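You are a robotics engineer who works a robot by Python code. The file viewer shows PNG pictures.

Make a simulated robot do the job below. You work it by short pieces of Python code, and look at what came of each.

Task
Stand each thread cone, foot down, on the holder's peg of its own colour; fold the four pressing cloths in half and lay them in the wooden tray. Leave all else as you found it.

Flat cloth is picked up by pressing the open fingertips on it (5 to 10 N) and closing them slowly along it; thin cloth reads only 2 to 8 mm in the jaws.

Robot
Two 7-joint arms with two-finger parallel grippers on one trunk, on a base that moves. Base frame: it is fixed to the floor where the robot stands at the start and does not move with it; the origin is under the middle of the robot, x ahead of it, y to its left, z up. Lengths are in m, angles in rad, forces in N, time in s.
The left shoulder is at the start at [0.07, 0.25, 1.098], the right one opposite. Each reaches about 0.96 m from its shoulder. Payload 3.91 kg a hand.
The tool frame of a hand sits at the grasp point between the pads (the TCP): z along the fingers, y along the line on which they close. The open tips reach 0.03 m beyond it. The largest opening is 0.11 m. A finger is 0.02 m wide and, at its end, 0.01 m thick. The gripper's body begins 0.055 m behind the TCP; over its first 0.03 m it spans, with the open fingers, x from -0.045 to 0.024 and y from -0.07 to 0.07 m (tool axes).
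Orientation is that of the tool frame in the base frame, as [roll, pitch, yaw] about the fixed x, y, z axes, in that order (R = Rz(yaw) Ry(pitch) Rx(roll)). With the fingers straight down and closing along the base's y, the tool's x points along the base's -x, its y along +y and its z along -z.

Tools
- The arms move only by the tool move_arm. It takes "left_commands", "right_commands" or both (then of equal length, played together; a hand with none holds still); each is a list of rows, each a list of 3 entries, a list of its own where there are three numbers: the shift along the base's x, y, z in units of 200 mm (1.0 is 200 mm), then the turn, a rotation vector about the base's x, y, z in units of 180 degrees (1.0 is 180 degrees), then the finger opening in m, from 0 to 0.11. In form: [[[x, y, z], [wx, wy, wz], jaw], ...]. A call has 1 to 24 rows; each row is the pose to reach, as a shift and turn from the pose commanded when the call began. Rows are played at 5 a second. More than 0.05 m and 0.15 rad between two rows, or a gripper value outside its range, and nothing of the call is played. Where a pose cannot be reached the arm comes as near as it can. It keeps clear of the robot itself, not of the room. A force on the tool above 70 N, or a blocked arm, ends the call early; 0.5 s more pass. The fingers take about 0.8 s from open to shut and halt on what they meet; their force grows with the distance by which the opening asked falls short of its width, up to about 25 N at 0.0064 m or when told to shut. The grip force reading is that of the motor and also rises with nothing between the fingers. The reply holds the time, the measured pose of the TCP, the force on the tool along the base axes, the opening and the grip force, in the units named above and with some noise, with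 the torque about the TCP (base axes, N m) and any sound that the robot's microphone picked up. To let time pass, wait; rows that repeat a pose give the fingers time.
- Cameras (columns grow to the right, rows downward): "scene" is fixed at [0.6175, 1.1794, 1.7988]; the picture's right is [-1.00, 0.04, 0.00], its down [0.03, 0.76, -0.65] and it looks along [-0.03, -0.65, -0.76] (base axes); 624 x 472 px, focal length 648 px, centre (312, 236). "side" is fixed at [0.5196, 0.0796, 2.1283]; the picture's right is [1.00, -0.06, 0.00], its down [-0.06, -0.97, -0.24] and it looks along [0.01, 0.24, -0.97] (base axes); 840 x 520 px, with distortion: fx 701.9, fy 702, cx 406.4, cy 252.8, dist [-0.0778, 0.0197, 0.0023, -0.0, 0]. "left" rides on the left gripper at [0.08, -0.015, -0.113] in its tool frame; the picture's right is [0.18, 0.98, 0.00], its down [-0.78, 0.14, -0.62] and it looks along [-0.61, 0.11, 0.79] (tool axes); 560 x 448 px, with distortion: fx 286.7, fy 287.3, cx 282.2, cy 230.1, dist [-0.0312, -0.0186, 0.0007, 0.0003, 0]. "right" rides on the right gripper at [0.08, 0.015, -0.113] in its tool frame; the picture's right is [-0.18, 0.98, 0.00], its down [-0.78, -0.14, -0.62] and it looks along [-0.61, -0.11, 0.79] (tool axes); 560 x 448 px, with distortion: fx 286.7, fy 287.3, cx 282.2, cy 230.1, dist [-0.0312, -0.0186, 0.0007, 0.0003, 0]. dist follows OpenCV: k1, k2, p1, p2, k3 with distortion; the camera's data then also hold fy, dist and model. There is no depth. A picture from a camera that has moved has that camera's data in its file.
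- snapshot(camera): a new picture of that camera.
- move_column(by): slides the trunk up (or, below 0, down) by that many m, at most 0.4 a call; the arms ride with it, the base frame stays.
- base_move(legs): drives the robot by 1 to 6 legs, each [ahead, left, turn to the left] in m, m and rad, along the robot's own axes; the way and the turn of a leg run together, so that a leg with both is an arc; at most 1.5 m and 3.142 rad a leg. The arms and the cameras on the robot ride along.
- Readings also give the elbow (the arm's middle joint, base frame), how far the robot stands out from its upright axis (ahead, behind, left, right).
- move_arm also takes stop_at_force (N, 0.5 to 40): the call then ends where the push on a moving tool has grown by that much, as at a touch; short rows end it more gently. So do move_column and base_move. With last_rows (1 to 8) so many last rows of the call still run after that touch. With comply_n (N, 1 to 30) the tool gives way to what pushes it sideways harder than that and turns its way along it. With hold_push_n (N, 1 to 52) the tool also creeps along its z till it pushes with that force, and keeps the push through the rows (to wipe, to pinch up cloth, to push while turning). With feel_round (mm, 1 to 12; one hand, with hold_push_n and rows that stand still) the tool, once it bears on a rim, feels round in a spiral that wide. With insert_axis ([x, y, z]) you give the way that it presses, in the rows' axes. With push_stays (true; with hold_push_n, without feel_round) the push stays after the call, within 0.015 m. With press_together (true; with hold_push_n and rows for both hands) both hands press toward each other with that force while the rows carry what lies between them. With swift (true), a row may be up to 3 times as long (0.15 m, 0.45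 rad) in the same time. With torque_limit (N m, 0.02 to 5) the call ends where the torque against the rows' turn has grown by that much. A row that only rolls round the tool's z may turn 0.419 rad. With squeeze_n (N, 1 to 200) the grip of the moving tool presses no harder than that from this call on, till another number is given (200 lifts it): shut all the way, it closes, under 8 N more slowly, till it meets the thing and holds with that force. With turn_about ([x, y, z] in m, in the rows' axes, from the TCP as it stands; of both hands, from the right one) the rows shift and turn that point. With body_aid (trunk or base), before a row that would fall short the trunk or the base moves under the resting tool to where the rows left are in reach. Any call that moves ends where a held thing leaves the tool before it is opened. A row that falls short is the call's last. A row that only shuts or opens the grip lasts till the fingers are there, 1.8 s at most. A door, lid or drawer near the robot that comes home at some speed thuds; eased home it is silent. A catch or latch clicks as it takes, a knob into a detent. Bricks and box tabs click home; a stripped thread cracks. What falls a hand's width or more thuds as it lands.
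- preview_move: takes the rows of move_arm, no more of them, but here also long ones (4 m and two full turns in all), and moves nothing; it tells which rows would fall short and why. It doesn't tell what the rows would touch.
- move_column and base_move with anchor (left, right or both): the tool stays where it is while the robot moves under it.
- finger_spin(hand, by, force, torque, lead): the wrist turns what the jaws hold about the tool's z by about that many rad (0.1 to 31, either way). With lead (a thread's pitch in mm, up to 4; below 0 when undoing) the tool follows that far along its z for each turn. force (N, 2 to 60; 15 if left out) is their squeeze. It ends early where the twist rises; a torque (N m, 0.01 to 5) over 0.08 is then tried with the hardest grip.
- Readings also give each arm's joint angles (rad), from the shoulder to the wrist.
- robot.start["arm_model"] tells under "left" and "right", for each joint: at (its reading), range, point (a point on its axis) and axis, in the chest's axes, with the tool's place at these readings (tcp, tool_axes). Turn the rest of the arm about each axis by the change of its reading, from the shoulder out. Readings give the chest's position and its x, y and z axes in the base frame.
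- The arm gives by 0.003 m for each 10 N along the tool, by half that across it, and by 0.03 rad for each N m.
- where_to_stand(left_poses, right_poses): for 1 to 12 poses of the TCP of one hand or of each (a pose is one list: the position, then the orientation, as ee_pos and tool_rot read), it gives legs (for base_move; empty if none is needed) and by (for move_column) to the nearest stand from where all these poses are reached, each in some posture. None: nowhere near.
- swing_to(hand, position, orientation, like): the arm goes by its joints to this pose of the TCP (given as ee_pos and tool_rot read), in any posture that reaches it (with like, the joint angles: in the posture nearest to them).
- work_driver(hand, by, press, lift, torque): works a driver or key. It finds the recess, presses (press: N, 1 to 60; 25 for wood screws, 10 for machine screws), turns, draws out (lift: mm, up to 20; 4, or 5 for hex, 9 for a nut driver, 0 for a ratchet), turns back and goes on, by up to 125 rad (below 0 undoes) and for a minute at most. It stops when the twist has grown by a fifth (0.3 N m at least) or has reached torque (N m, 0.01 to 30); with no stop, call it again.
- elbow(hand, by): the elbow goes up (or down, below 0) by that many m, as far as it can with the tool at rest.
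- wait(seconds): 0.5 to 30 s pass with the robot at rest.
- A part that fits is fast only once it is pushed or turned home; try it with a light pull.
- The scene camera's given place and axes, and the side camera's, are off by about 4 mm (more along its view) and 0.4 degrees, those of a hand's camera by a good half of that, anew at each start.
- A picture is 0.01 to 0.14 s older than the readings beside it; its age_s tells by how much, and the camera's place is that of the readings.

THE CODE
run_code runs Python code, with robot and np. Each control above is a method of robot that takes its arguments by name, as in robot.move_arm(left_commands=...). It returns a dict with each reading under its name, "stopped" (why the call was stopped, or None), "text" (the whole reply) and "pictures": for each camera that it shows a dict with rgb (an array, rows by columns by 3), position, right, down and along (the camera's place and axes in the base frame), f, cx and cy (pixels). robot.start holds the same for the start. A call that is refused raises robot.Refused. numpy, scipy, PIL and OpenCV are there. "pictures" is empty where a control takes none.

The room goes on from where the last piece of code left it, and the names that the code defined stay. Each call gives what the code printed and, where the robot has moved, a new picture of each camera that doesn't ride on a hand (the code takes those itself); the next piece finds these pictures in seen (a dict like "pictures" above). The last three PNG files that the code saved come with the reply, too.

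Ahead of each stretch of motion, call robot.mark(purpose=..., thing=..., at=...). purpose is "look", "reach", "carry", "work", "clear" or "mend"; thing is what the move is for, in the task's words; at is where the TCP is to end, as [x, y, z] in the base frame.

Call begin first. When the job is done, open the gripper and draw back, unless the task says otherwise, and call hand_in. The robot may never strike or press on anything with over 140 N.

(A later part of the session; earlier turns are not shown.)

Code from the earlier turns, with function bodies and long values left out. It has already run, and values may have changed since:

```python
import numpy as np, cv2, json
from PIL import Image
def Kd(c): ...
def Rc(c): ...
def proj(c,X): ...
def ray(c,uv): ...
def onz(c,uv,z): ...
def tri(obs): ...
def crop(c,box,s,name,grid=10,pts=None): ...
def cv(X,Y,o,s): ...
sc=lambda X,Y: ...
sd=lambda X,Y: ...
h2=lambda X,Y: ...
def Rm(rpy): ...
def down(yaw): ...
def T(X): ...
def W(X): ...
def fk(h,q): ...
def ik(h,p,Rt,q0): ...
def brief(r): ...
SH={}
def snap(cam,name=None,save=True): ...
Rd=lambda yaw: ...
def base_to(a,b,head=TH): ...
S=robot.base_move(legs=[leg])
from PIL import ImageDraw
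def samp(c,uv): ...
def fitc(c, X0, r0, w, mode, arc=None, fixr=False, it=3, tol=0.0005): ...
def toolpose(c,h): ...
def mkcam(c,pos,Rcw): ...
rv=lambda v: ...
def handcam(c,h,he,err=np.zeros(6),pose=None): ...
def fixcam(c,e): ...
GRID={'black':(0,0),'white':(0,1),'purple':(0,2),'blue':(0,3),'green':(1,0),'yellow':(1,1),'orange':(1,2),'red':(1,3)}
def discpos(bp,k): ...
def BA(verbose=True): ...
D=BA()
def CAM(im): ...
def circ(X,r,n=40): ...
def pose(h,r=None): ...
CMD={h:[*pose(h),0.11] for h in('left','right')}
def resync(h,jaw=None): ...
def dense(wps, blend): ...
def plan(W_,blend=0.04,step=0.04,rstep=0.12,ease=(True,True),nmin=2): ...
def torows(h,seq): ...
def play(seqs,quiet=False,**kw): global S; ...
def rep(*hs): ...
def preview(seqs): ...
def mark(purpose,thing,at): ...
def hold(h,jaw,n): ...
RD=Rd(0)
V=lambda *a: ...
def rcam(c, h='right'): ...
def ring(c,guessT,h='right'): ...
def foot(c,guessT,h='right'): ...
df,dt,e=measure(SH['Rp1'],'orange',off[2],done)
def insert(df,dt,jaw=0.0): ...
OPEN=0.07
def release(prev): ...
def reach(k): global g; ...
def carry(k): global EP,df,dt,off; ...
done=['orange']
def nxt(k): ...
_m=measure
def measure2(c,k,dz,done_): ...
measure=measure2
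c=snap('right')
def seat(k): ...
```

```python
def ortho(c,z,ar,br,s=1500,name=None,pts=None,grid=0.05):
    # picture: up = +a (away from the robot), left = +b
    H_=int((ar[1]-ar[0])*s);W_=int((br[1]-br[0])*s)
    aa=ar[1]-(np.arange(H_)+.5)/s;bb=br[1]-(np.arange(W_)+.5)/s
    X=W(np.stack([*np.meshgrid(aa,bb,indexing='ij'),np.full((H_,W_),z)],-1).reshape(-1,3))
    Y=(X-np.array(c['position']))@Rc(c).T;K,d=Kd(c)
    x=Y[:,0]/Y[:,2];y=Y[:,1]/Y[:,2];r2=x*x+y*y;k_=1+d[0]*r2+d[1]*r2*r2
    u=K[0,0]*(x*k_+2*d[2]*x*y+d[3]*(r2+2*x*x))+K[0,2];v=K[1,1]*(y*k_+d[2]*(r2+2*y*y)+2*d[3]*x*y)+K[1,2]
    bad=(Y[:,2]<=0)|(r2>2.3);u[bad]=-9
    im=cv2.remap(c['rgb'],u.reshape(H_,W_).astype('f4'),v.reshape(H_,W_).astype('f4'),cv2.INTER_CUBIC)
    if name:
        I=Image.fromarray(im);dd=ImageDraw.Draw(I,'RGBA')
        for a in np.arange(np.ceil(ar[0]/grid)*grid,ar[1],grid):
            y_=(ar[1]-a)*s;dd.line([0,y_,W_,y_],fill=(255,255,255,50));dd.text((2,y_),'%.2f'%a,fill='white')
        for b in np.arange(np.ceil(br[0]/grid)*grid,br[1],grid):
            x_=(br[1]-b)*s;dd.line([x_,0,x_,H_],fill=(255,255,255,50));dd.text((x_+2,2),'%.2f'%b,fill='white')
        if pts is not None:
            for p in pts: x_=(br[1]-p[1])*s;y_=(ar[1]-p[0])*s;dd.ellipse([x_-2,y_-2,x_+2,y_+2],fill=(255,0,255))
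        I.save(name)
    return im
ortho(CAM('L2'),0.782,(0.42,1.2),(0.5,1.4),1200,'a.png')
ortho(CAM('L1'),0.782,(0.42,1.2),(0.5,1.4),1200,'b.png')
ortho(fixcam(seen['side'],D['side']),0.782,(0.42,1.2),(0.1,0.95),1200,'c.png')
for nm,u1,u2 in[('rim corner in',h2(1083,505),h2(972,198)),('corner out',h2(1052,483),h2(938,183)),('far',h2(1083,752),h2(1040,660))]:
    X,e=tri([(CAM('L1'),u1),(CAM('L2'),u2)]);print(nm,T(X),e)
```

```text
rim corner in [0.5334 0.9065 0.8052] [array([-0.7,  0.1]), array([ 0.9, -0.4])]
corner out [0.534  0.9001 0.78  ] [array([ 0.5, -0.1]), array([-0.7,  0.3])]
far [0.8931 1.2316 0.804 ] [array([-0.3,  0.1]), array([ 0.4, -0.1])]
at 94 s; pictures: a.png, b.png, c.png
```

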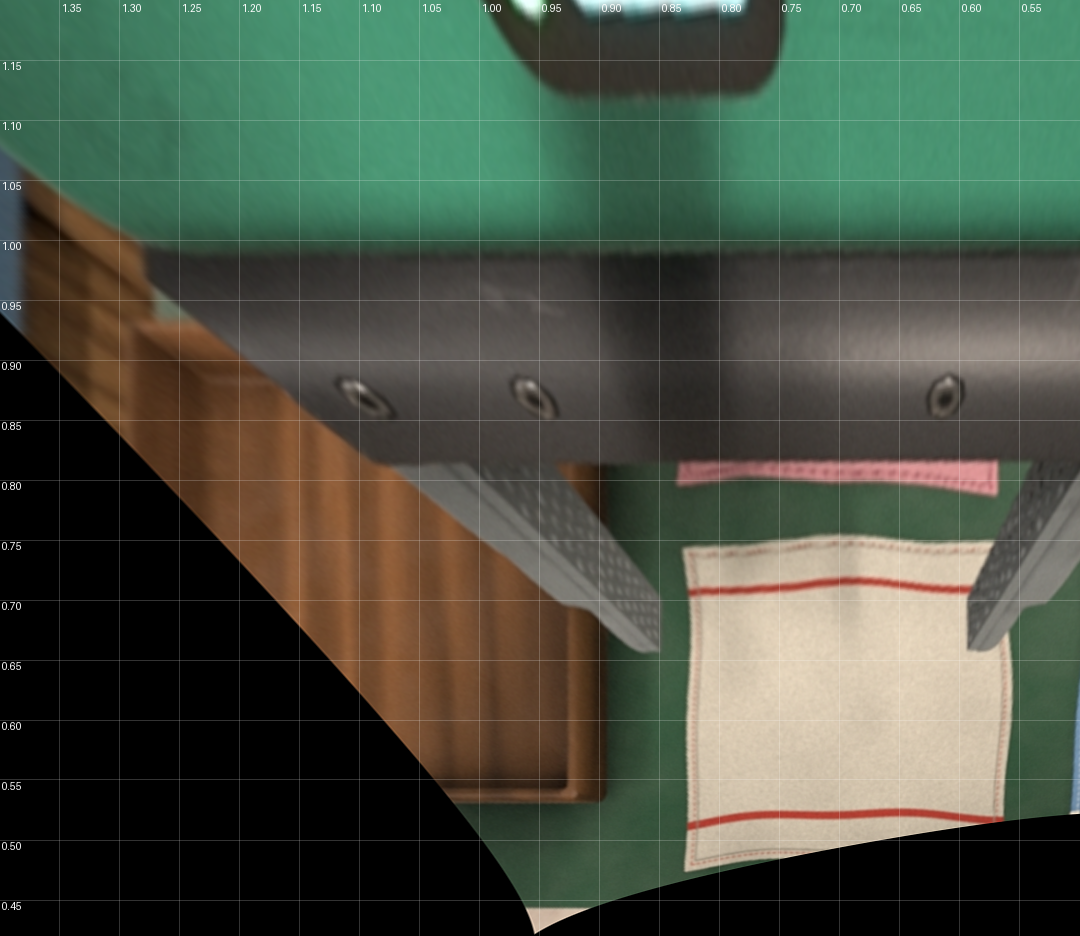

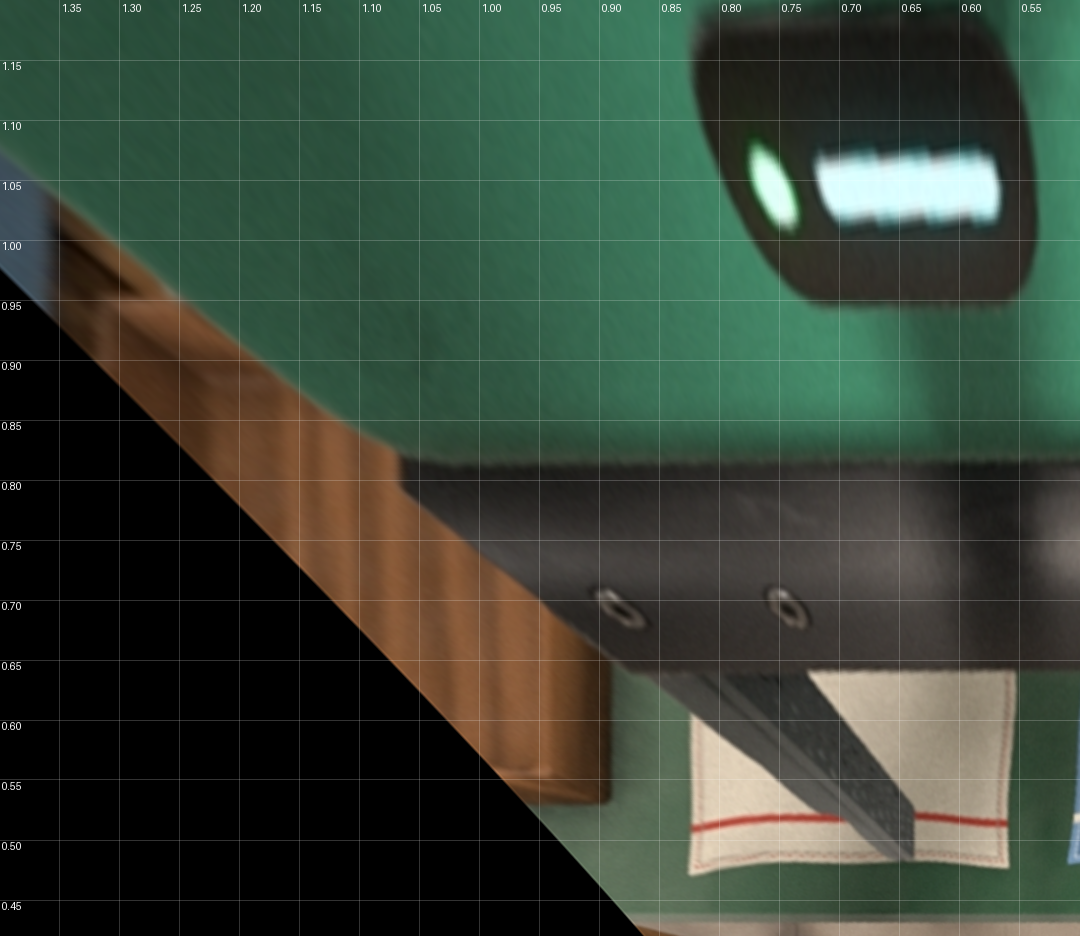

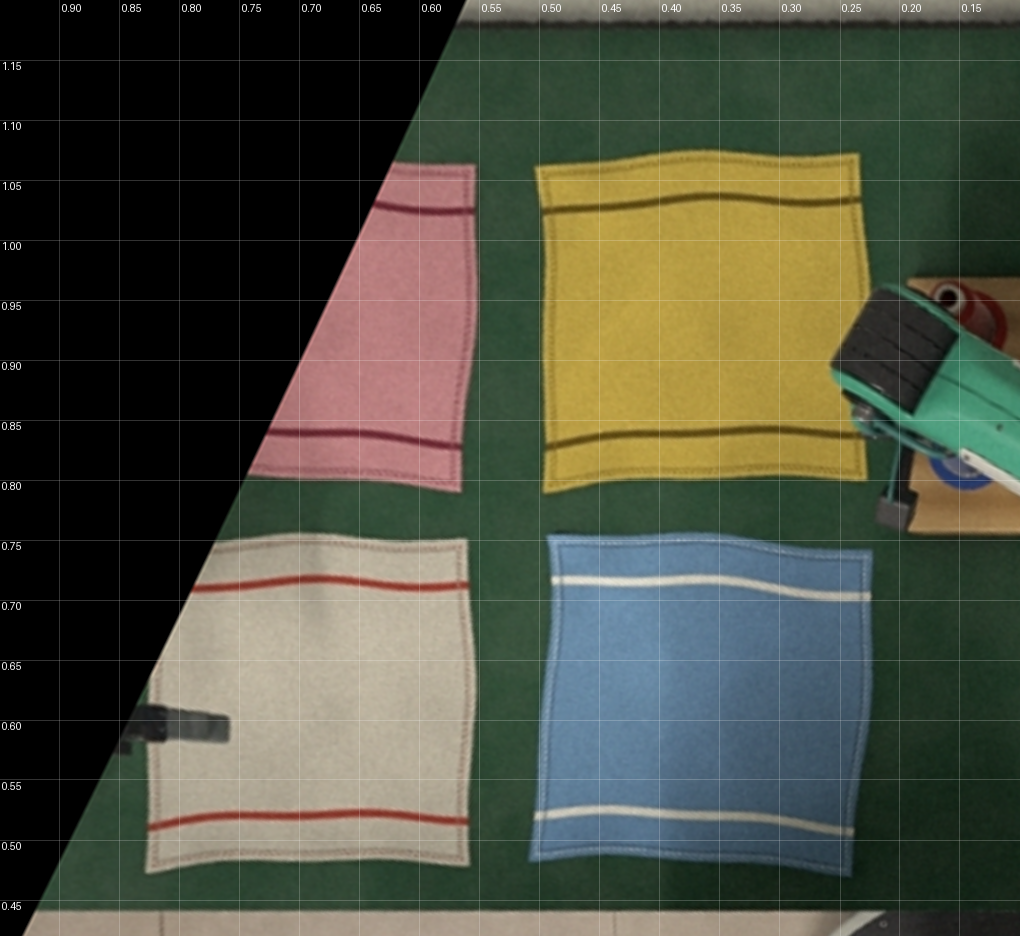

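```python
from scipy import ndimage as ndi
def clothmask(c,z,ar,br,seedp,s=1000,tol=None):
    im=ortho(c,z,ar,br,s).astype(float);im=cv2.GaussianBlur(im,(0,0),1)
    R_,G_,B_=im[...,0],im[...,1],im[...,2]
    green=(G_>R_*1.12)&(G_>B_*1.08)
    m=(~green)&(im.sum(-1)>60)
    m=ndi.binary_opening(m,iterations=2);lab,_=ndi.label(m)
    i,j=int((ar[1]-seedp[0])*s),int((br[1]-seedp[1])*s)
    m=ndi.binary_fill_holes(lab==lab[i,j])
    aa=ar[1]-(np.arange(m.shape[0])+.5)/s;bb=br[1]-(np.arange(m.shape[1])+.5)/s
    return m,aa,bb
def spans(m,aa,bb,bs,as_):
    for b in bs:
        col=aa[m[:,np.abs(bb-b).argmin()]]
        if len(col): print(' b %.3f: a %.4f..%.4f mid %.4f'%(b,col.min(),col.max(),(col.min()+col.max())/2))
    for a in as_:
        row=bb[m[np.abs(aa-a).argmin()]]
        if len(row): print(' a %.3f: b %.4f..%.4f mid %.4f'%(a,row.min(),row.max(),(row.min()+row.max())/2))
for cam in('side','scene'):
    print(cam);spans(*clothmask(fixcam(seen[cam],D[cam]),0.782,(0.45,0.77),(0.2,0.53),(0.6,0.36)),[.255,.31,.36,.41,.465],[.55,.615,.68])
RC=Rd(-np.pi/2)
resync('left',0.11);print(CMD['left'][0])
WP=0.05
gR=V(0.610,0.258,0.820);gL=V(0.620,0.464,0.820)
p0=CMD['right'][0].copy();pl=CMD['left'][0].copy()
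sq=plan({'right':[(V(*p0[:2],0.95),RD,OPEN),(V(*gR[:2],0.90),RC,WP),(gR,RC,WP)],
         'left':[(pl+(V(*gL[:2],0.90)-pl)*.15,Rd(-.24),0.1),(V(*gL[:2],0.90),RC,WP),(gL,RC,WP)]},blend=.035,step=.045,rstep=.14)
print(len(sq['left']));preview(sq)
```

```text
side
 b 0.255: a 0.4705..0.7425 mid 0.6065
 b 0.310: a 0.4795..0.7495 mid 0.6145
 b 0.360: a 0.4815..0.7565 mid 0.6190
 b 0.410: a 0.4845..0.7555 mid 0.6200
 b 0.465: a 0.4855..0.7555 mid 0.6205
 a 0.550: b 0.2325..0.5035 mid 0.3680
 a 0.615: b 0.2235..0.4995 mid 0.3615
 a 0.680: b 0.2235..0.4915 mid 0.3575
scene
 b 0.255: a 0.4725..0.7445 mid 0.6085
 b 0.310: a 0.4815..0.7505 mid 0.6160
 b 0.360: a 0.4825..0.7575 mid 0.6200
 b 0.410: a 0.4865..0.7565 mid 0.6215
 b 0.465: a 0.4885..0.7555 mid 0.6220
 a 0.550: b 0.2355..0.5055 mid 0.3705
 a 0.615: b 0.2255..0.5025 mid 0.3640
 a 0.680: b 0.2265..0.4945 mid 0.3605
[0.5816 0.7052 0.9945]
18
every row is in reach
at 94 s; pictures: scene, side
```

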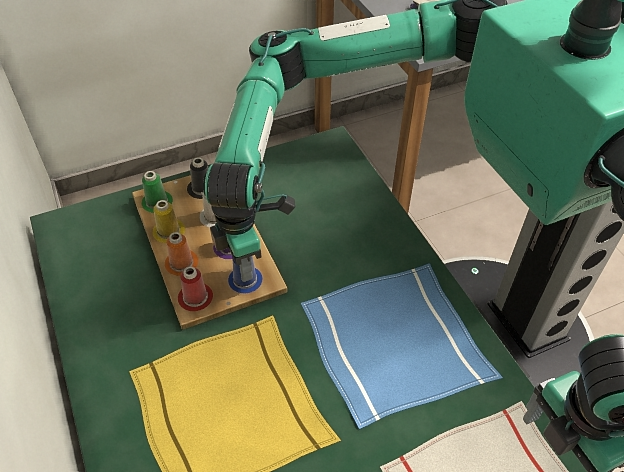

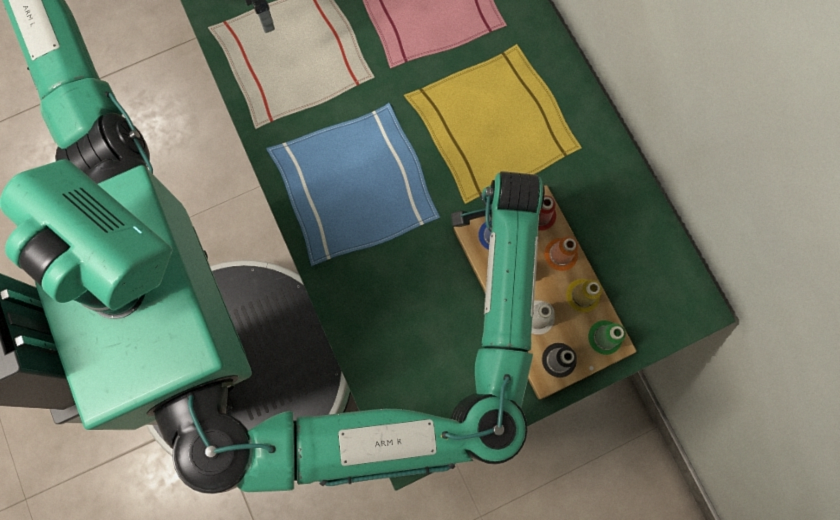

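```python
release('blue')
RB=Rd(-np.pi/2-0.055)
gR=V(0.6095,0.259,0.820);gL=V(0.6215,0.468,0.820)
p0=CMD['right'][0].copy();pl=CMD['left'][0].copy()
sq=plan({'right':[(V(*p0[:2],0.95),RD,OPEN),(V(*gR[:2],0.90),RB,WP),(gR,RB,WP)],
         'left':[(pl+(V(*gL[:2],0.90)-pl)*.15,Rd(-.24),0.1),(V(*gL[:2],0.90),RB,WP),(gL,RB,WP)]},blend=.035,step=.045,rstep=.14)
mark('reach','blue pressing cloth',gR);play(sq,squeeze_n=200)
print(S['left_joint angles'],S['right_joint angles'])
cl=snap('left','Lb0');cr=snap('right','Rb0')
for h,c in(('left',cl),('right',cr)):
    p=pose(h)[0];print(h,p)
    spans(*clothmask(rcam(c,h),0.782,(0.45,0.77),(p[1]+.02,p[1]+.07),(0.55,p[1]+.025)),[p[1]+.022,p[1]+.05],[])
```

```text
t 99.1 stopped None
  right [0.6095 0.2586 0.82  ] err [-0.  -0.4  0. ] rot [-0.004  0.004 -0.   ] F [-0.   0.2  0.1] w 0.0511 g 0.2
  left [0.62   0.467  0.8209] err [-1.5 -1.   0.9] rot [-0.005 -0.001  0.001] F [-0.1  0.3  0. ] w 0.05 g 0.1
   ["left joints allow a turn about the tool's z of: [2.618, -3.316]", "right joints allow a turn about the tool's z of: [2.967, -3.142]"]
[-0.986, 2.388, 0.559, 2.21, 1.595, -0.862, -0.393] [1.288, 0.23, -1.531, 1.911, -1.838, 1.641, 0.147]
left [0.62   0.467  0.8209]
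 b 0.489: a 0.4885..0.6895 mid 0.5890
right [0.6095 0.2586 0.82  ]
 b 0.281: a 0.4765..0.7395 mid 0.6080
 b 0.309: a 0.4805..0.7445 mid 0.6125
at 99 s; pictures: scene, side, left.png, right.png
```

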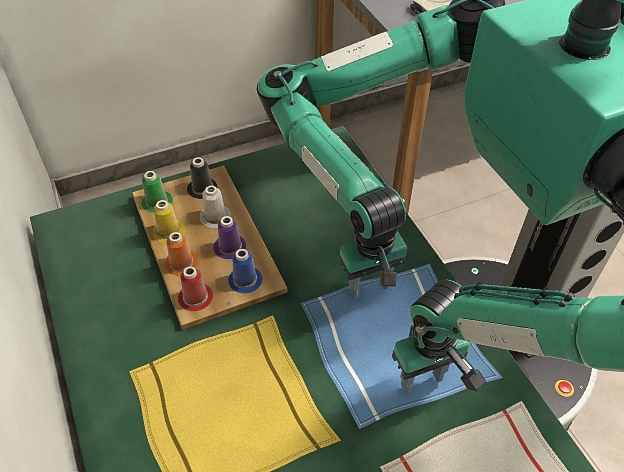

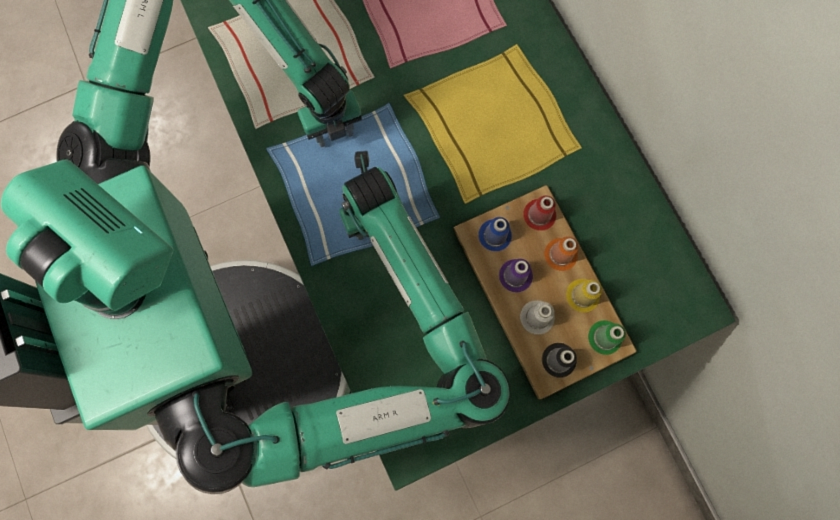

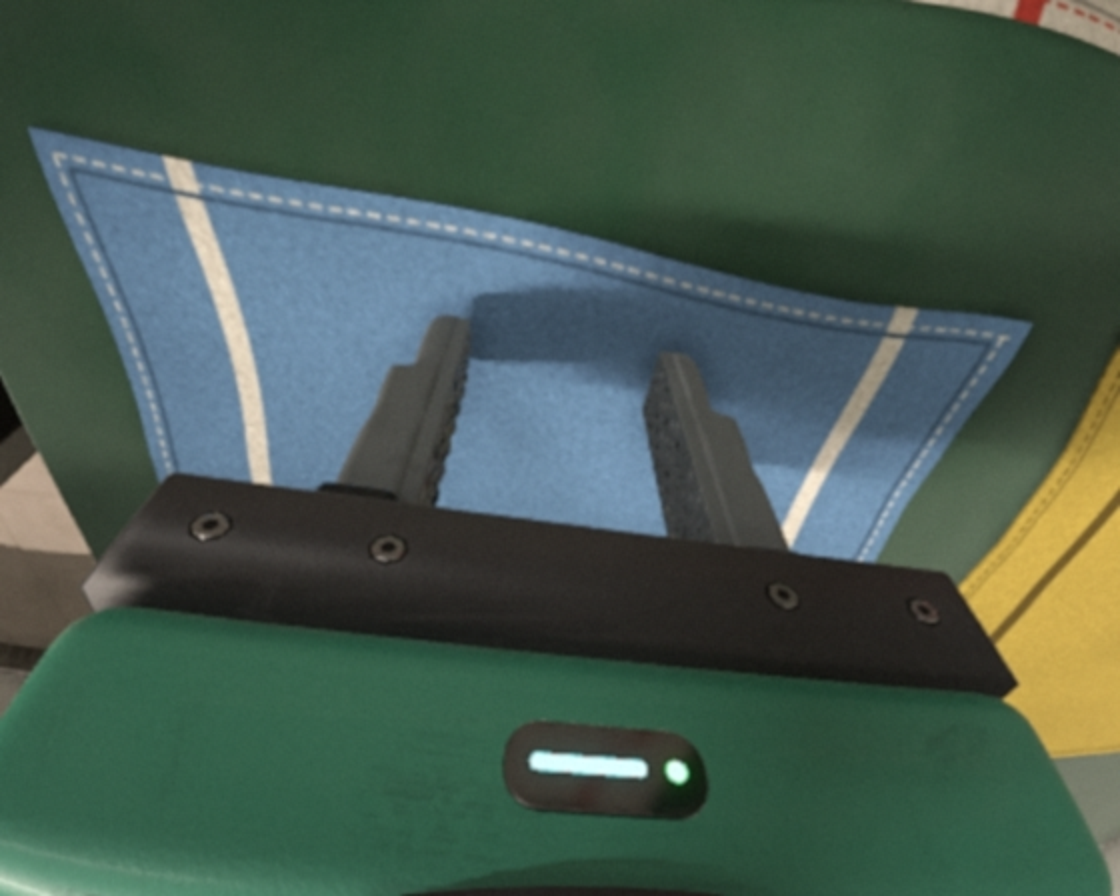

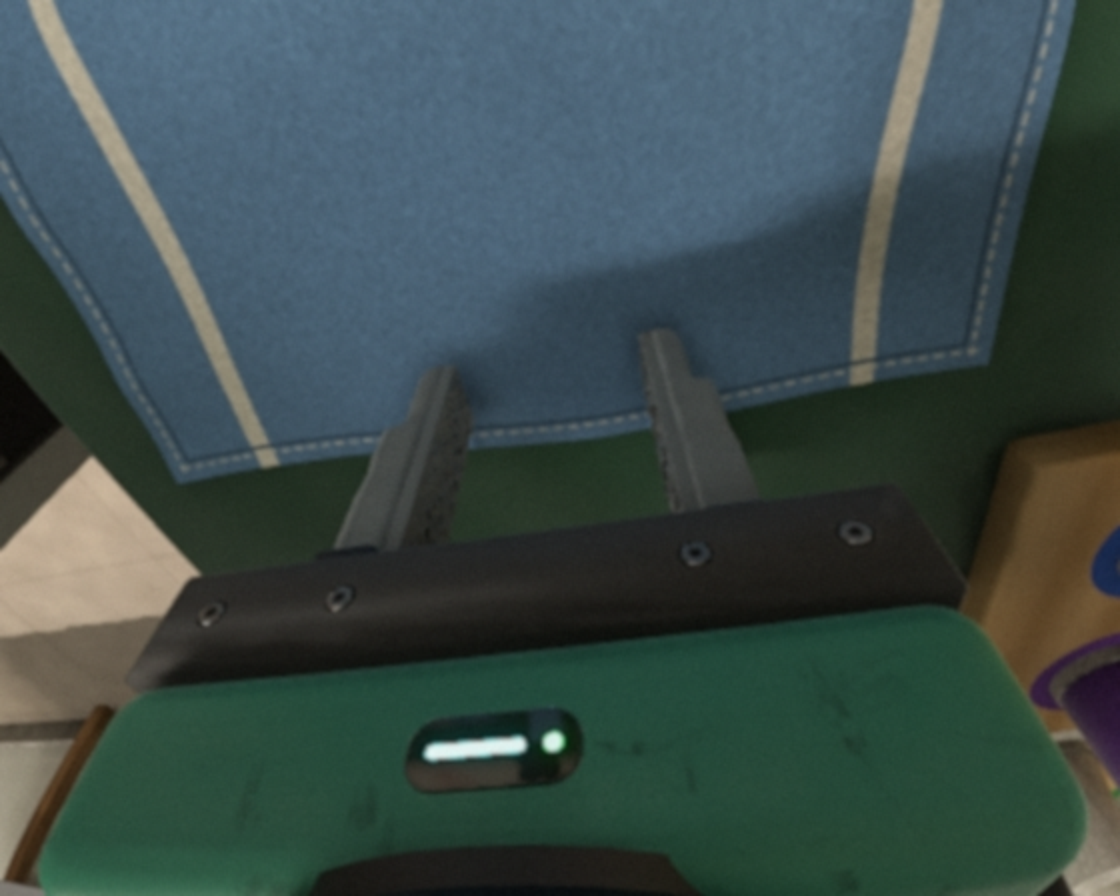

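```python
print(T(np.array(S['left_elbow'])),T(np.array(S['right_elbow'])))
c=rcam(SH['Lb0'],'left');print(T(onz(c,[h2(28,127),h2(1033,322)],0.782)))
c=rcam(SH['Rb0'],'right');print(T(onz(c,[h2(178,483),h2(990,362)],0.782)))
c=CAM('side');print(T(onz(c,[(267,148),(389,103),(311,265),(439,217)],0.782)))
def two(lst,dR=(0,-.105),dL=(0,.105),jaw=0.0):
    return {'right':[(V(p[0]+dR[0],p[1]+dR[1],p[2]),R_,jaw) for p,R_ in lst],'left':[(V(p[0]+dL[0],p[1]+dL[1],p[2]),R_,jaw) for p,R_ in lst]}
tilt=lambda t:rv([0,-t,0])@RC   # t>0: fingers point away from the robot
print(tilt(.5)[:,2])
for nm,l in[('near fwd',[((.615,.363,1.0),RC),((.50,.43,.98),RC),((.67,.43,.83),tilt(-.5))]),
            ('near back',[((.615,.363,1.0),RC),((.70,.43,.98),RC),((.56,.43,.83),tilt(.5))]),
            ('far back',[((.615,.363,1.0),RC),((.87,.43,.98),RC),((.72,.43,.83),tilt(.5))]),
            ('pink',[((.615,.363,.95),RC),((.91,.15,.90),RC),((.91,.15,.81),RC)])]:
    print(nm);preview(plan(two(l),blend=0.01))
```

```text
[0.5029 0.7268 1.252 ] [ 0.6215 -0.1118  0.992 ]
[[0.4854 0.5119 0.782 ]
 [0.7537 0.4932 0.782 ]]
[[0.4696 0.2456 0.782 ]
 [0.7398 0.2295 0.782 ]]
[[0.4843 0.5076 0.782 ]
 [0.754  0.4922 0.782 ]
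 [0.4697 0.2415 0.782 ]
 [0.7404 0.2233 0.782 ]]
[ 0.4794 -0.     -0.8776]
near fwd
every row is in reach
near back
left hand would fall short: row 14, 15 (row 14: joint 4 at its end (1 is at the shoulder); short by 0.022 m and 0.052 rad; the last pose is in reach with the trunk moved by 0.05 m; with body_aid the robot looks for a place from which the rows are in reach)
far back
every row is in reach
pink
left hand would fall short: row 9, 10, 11, 12, 13, 14, 15, 16, 17 (row 9: joint 1, 2 at its end (1 is at the shoulder); short by 0.02 m and 0.0 rad; another posture of the arm reaches the last pose; with body_aid the robot looks for a place from which the rows are in reach)
at 99 s; pictures: scene, side
```

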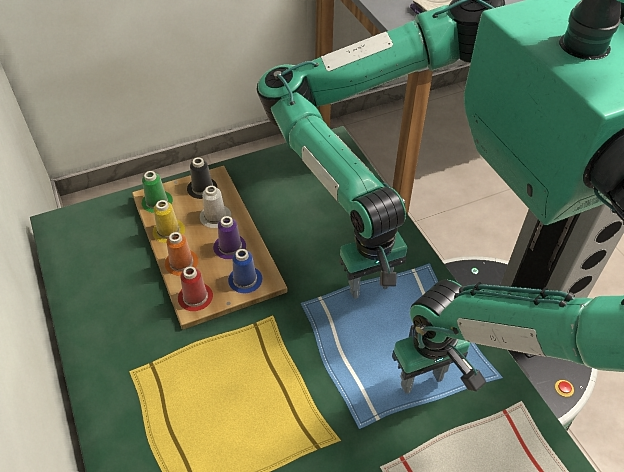

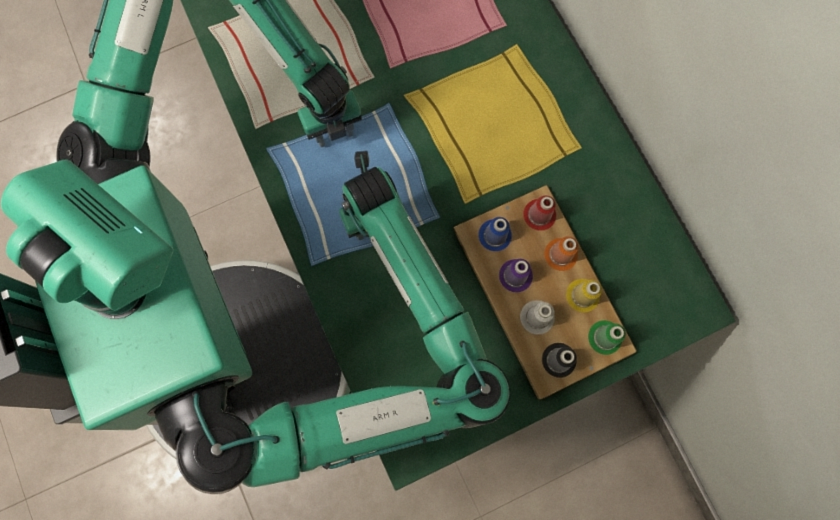

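```python
def pinch(w=WP,F=7,n0=6,dz=0.005):
    jaws=[w]*n0+list(np.linspace(w,0,int(round(w/0.005))+1)[1:])+[0.0]
    sq={h:[(CMD[h][0]-[0,0,dz*min(1,(i+1)/2)],CMD[h][1],j) for i,j in enumerate(jaws)] for h in('left','right')}
    r=play(sq,hold_push_n=F)
    return r
mark('work','blue pressing cloth',gR-[0,0,.008])
r=pinch()
snap('left');snap('right');
```

```text
t 102.3 stopped stopped in row 11 (left hand): the held thing left the tool; the commanded pose is now the measured one
  left [0.6199 0.467  0.8103] err [0. 0. 0.] rot [0. 0. 0.] F [0.  0.3 0.3] w 0.0227 g 0.0
  right [0.6106 0.2582 0.8121] err [0. 0. 0.] rot [0. 0. 0.] F [0.8 0.  1.7] w 0.0234 g 0.4
   ["left joints allow a turn about the tool's z of: [2.618, -3.316]", "right joints allow a turn about the tool's z of: [2.967, -3.142]", 'stopped in row 11 (left hand): the held thing left the tool; the commanded pose is now the measured one']
at 103 s; pictures: scene, side, left.png, right.png
```

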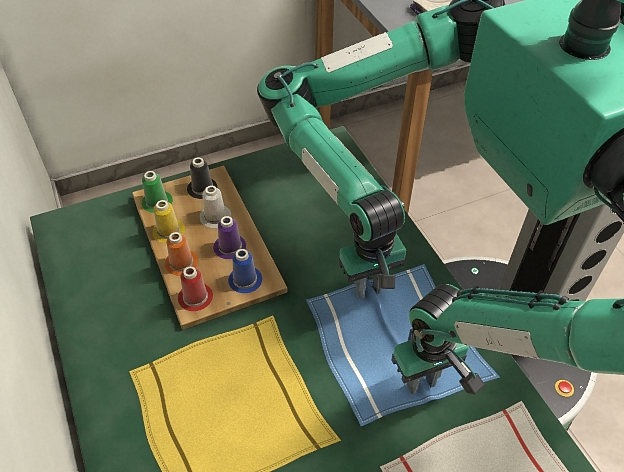

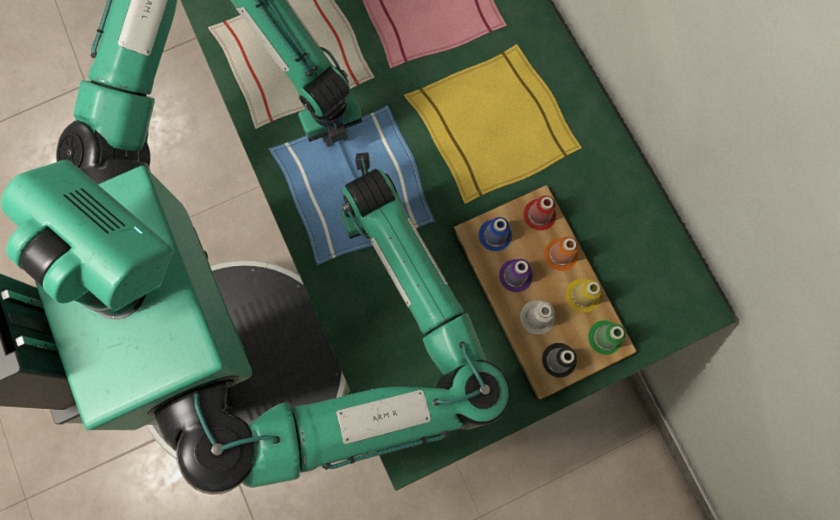

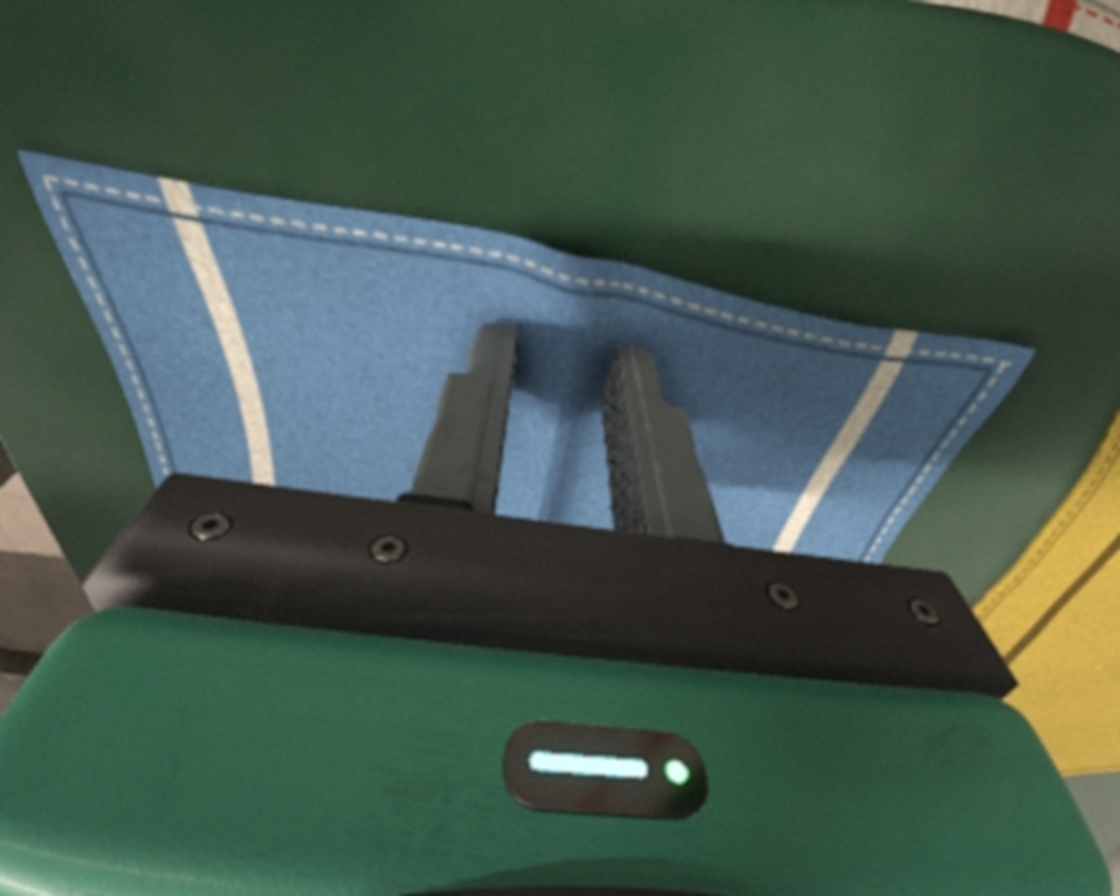

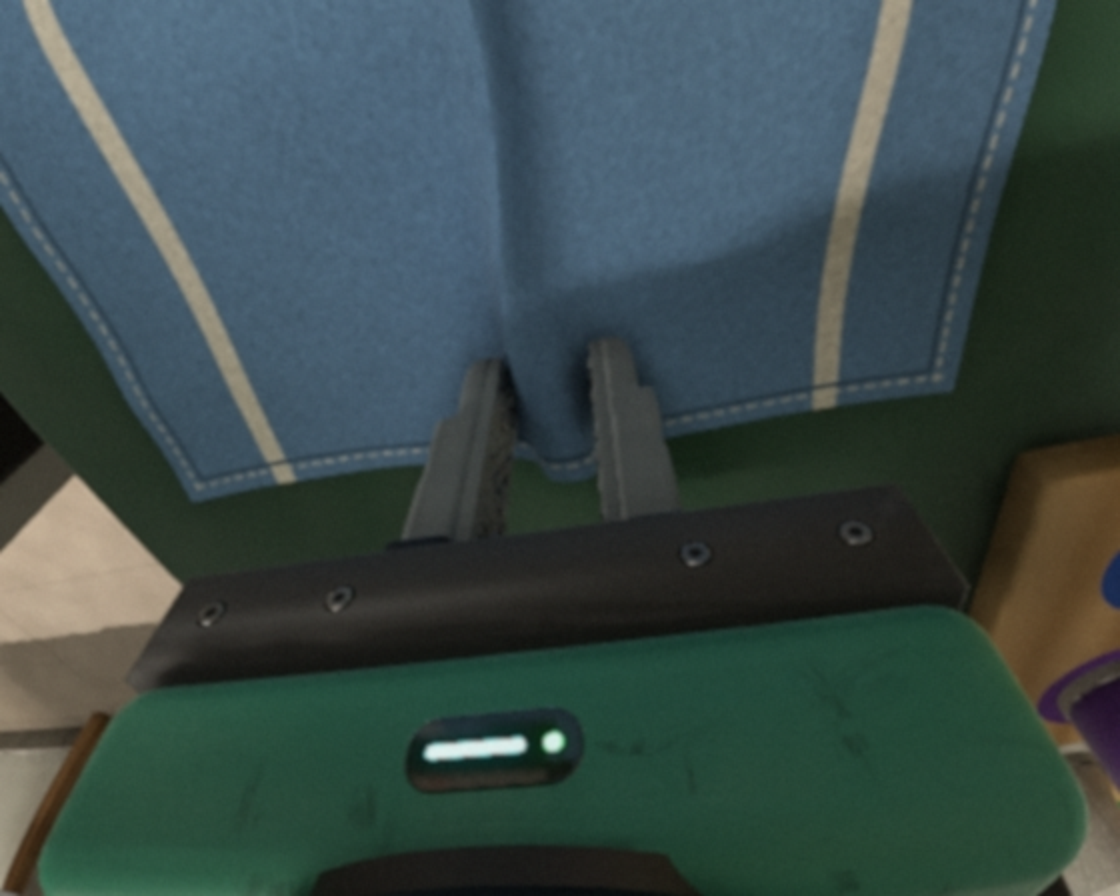

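```python
print(r['text'])
cl=snap('left','Lb1',save=False);cr=snap('right','Rb1',save=False)
print(T(onz(rcam(cl,'left'),[h2(18,150),h2(1035,348)],0.782)))
print(T(onz(rcam(cr,'right'),[h2(190,502),h2(954,390)],0.782)))
crop(cl,(190,100,380,280),6,'a.png');crop(seen['scene'],(290,250,510,440),5,'b.png')
```

```text
time_s: 102.3
left_ee_pos: [0.4043, 0.6625, 0.8103]
left_tool_rot: [3.14, 0.002, 1.896]
left_wrist_force: [-0.1, 0.3, 0.3]
left_mean force: [-0.67, 0.66, 6.23]
left_torque: [-0.03, 0.01, 0.01]
left_grip_width: 0.0227
left_grasp_force: 0.0
left_joint angles: [-1.011, 2.4, 0.552, 2.203, 1.567, -0.845, -0.372]
left_elbow: [0.2069, 0.8599, 1.2469]
right_ee_pos: [0.4726, 0.465, 0.8121]
right_tool_rot: [3.14, 0.0, 1.892]
right_wrist_force: [0.7, 0.3, 1.7]
right_mean force: [1.41, 0.85, 7.17]
right_torque: [-0.03, -0.08, 0.0]
right_grip_width: 0.0234
right_grasp_force: 0.4
right_joint angles: [1.279, 0.234, -1.539, 1.906, -1.857, 1.628, 0.145]
right_elbow: [0.6179, 0.1239, 0.9882]
left joints allow a turn about the tool's z of: [2.618, -3.316]
right joints allow a turn about the tool's z of: [2.967, -3.142]
trunk travel left (down, up): [-0.536, 0.404]
robot x, y, heading: [0.0826, 0.2615, 0.373]
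stands out: [0.52, 0.29, 0.6, 0.38]
chest position: [0.0868, 0.2628, 1.1006]
chest axes: [[0.9302, 0.3671, -0.0036], [-0.3671, 0.9302, -0.001], [0.003, 0.0023, 1.0]]
stopped in row 11 (left hand): the held thing left the tool; the commanded pose is now the measured one
[[0.4899 0.5093 0.782 ]
 [0.7481 0.4905 0.782 ]]
[[0.4792 0.2431 0.782 ]
 [0.7269 0.2272 0.782 ]]
at 103 s; pictures: a.png, b.png
```

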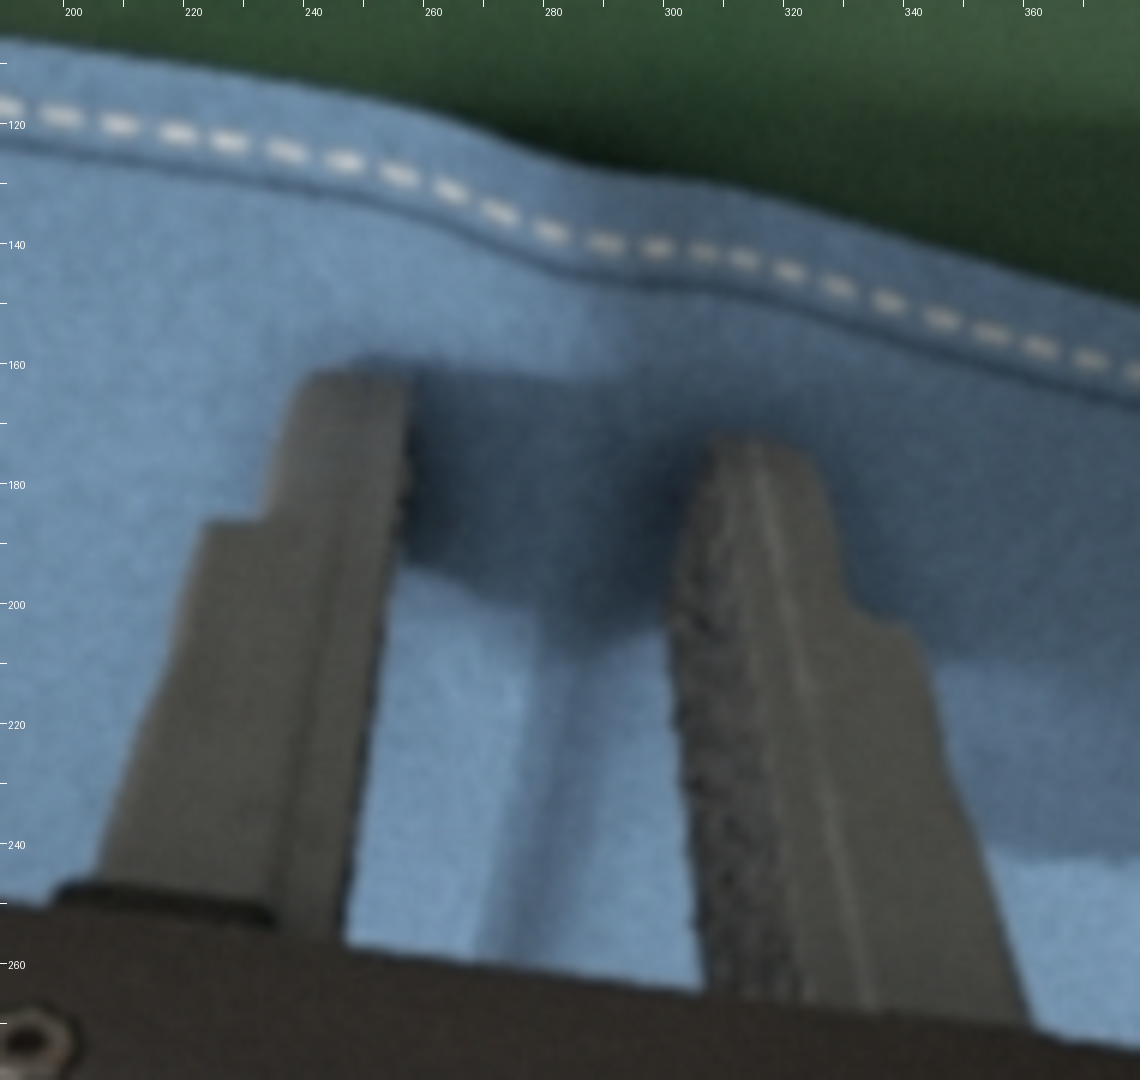

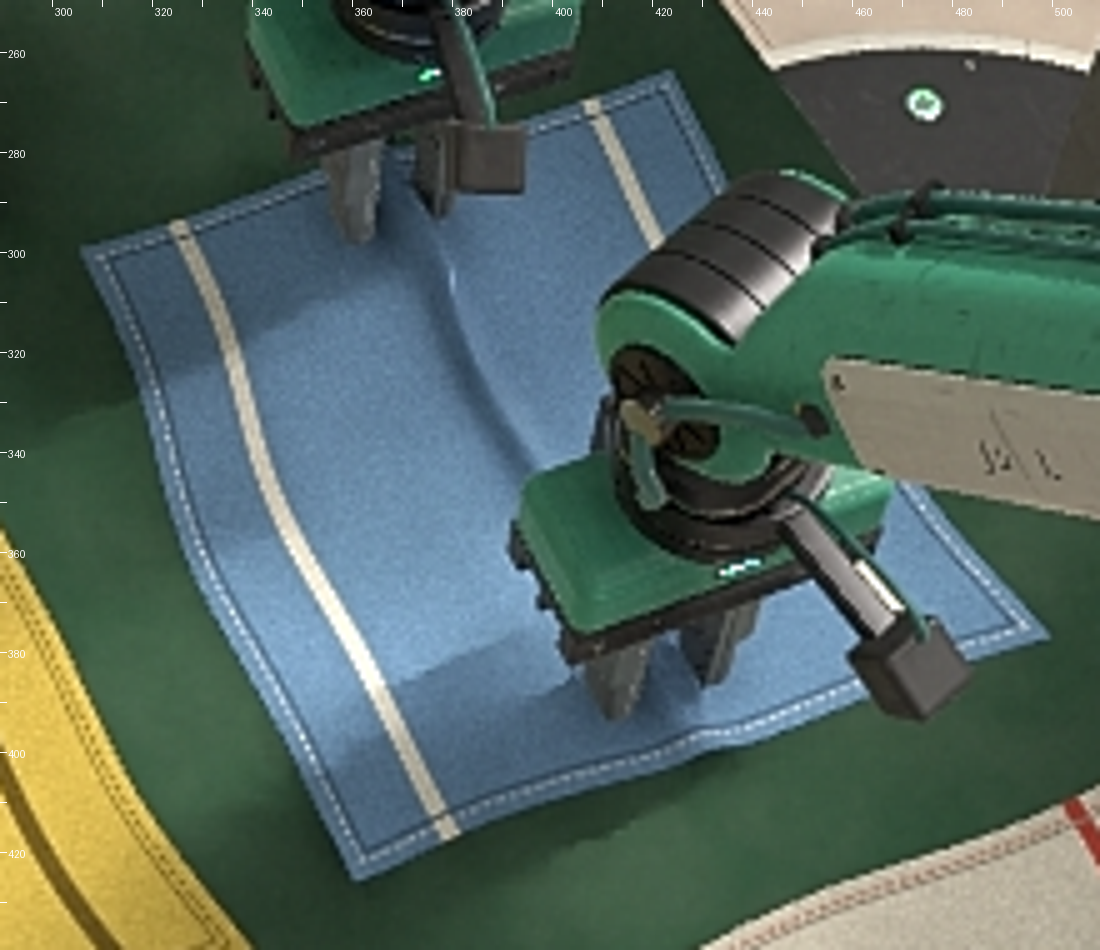

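```python
jaws=[0.023]*4+[0.018,0.013,0.008,0.004,0.0,0.0]
sq={h:[(CMD[h][0].copy(),CMD[h][1],j) for j in jaws] for h in('left','right')}
r=play(sq,hold_push_n=8)
cl=snap('left','Lb2');cr=snap('right','Rb2')
```

```text
t 109.5 stopped stopped in row 6 (left hand): the held thing left the tool; the commanded pose is now the measured one
  left [0.6199 0.4669 0.8102] err [0. 0. 0.] rot [0. 0. 0.] F [-0.1  0.4  0.4] w 0.0108 g 0.6
  right [0.6108 0.2586 0.812 ] err [0. 0. 0.] rot [0. 0. 0.] F [-0.1  0.2  2.3] w 0.0124 g 2.4
   ["left joints allow a turn about the tool's z of: [2.618, -3.316]", "right joints allow a turn about the tool's z of: [2.967, -3.142]", 'stopped in row 6 (left hand): the held thing left the tool; the commanded pose is now the measured one']
at 110 s; pictures: scene, side, left.png, right.png
```

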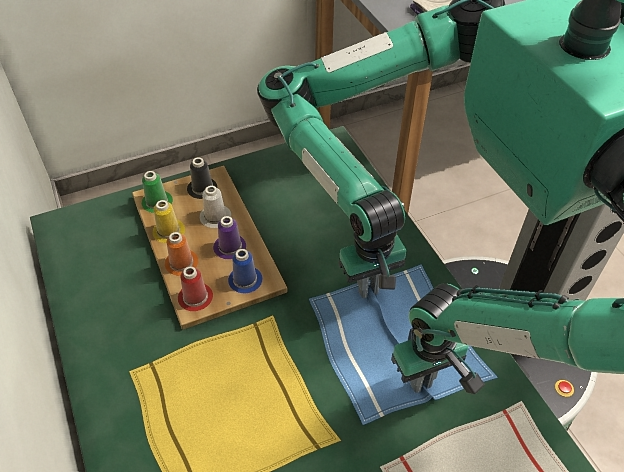

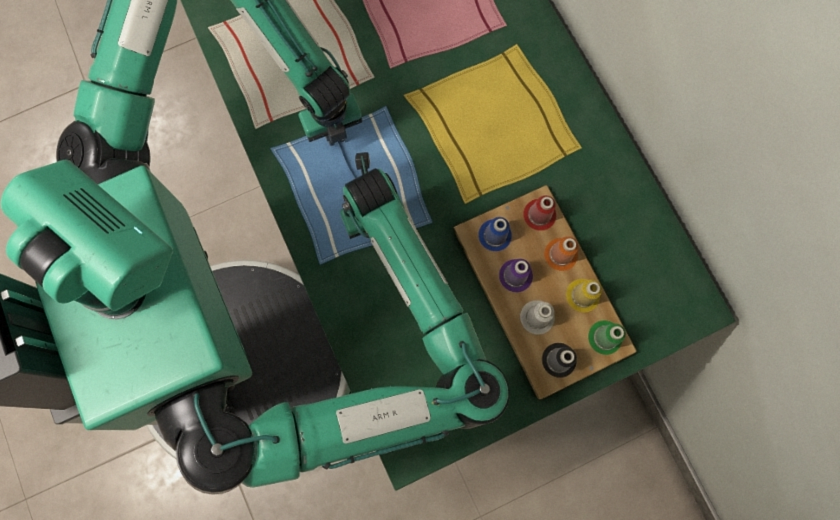

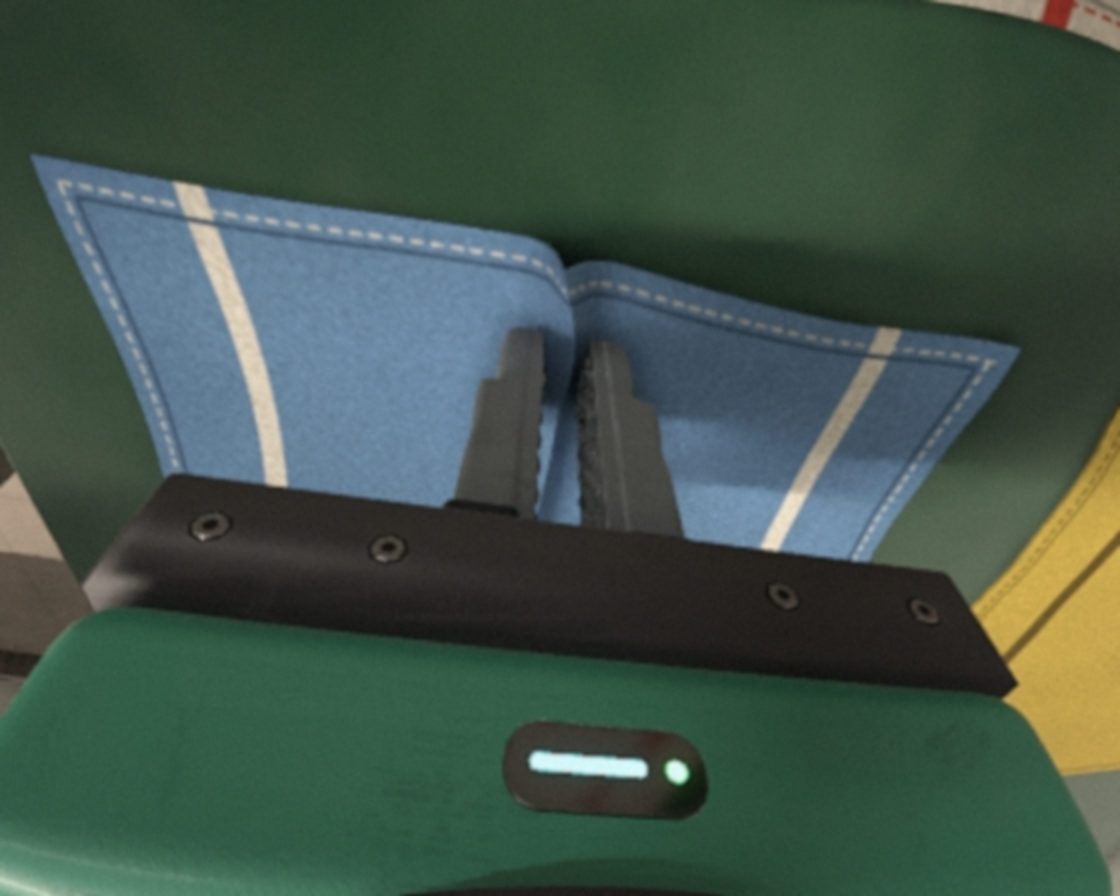

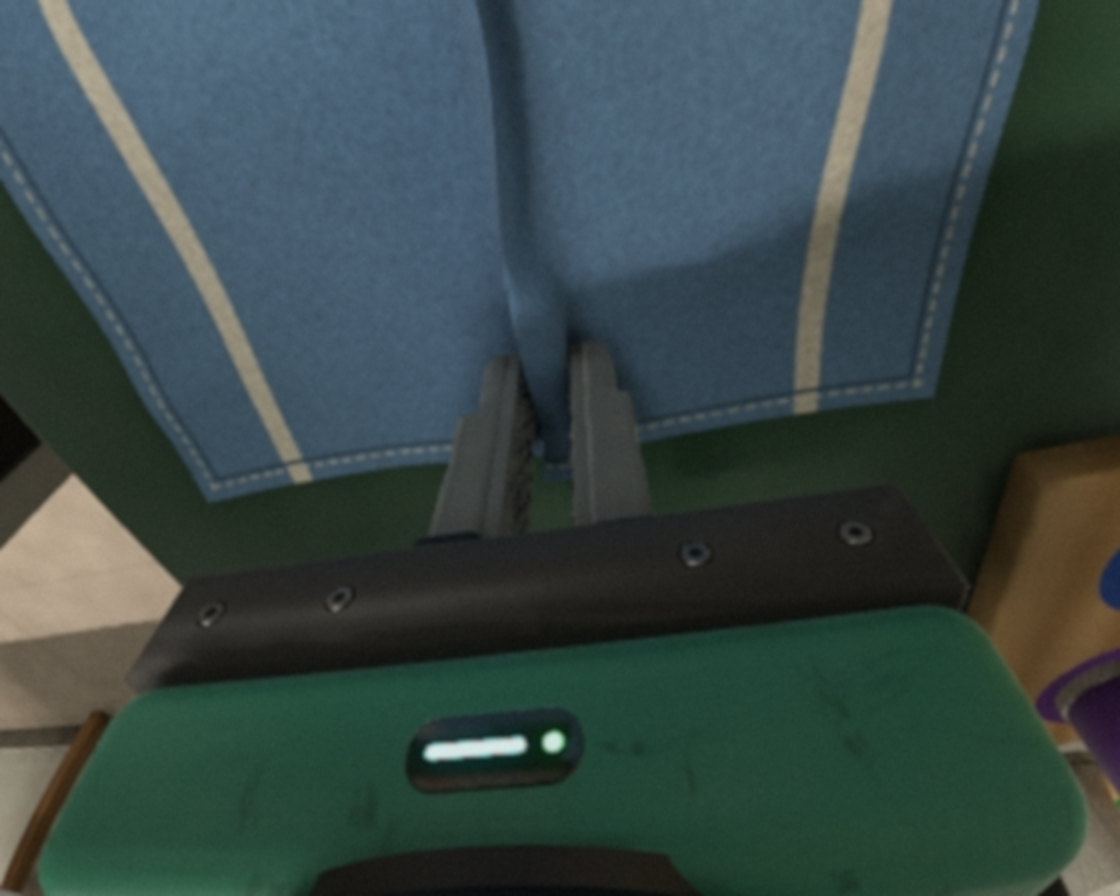

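```python
sq={h:[(CMD[h][0].copy(),CMD[h][1],0.0)] for h in('left','right')}
r=play(sq)
cl=snap('left','Lb3');cr=snap('right','Rb3')
```

```text
t 110.0 stopped None
  left [0.6196 0.467  0.81  ] err [-0.3  0.1 -0.2] rot [ 0.     0.002 -0.   ] F [ 0.6 -0.4  1.6] w 0.0022 g 25.2
  right [0.6112 0.2586 0.812 ] err [ 0.4 -0.1  0. ] rot [ 0.     0.002 -0.   ] F [-0.2  0.7  1.8] w 0.0095 g 24.7
   ["left joints allow a turn about the tool's z of: [2.618, -3.316]", "right joints allow a turn about the tool's z of: [2.967, -3.142]"]
at 110 s; pictures: scene, side, left.png, right.png
```

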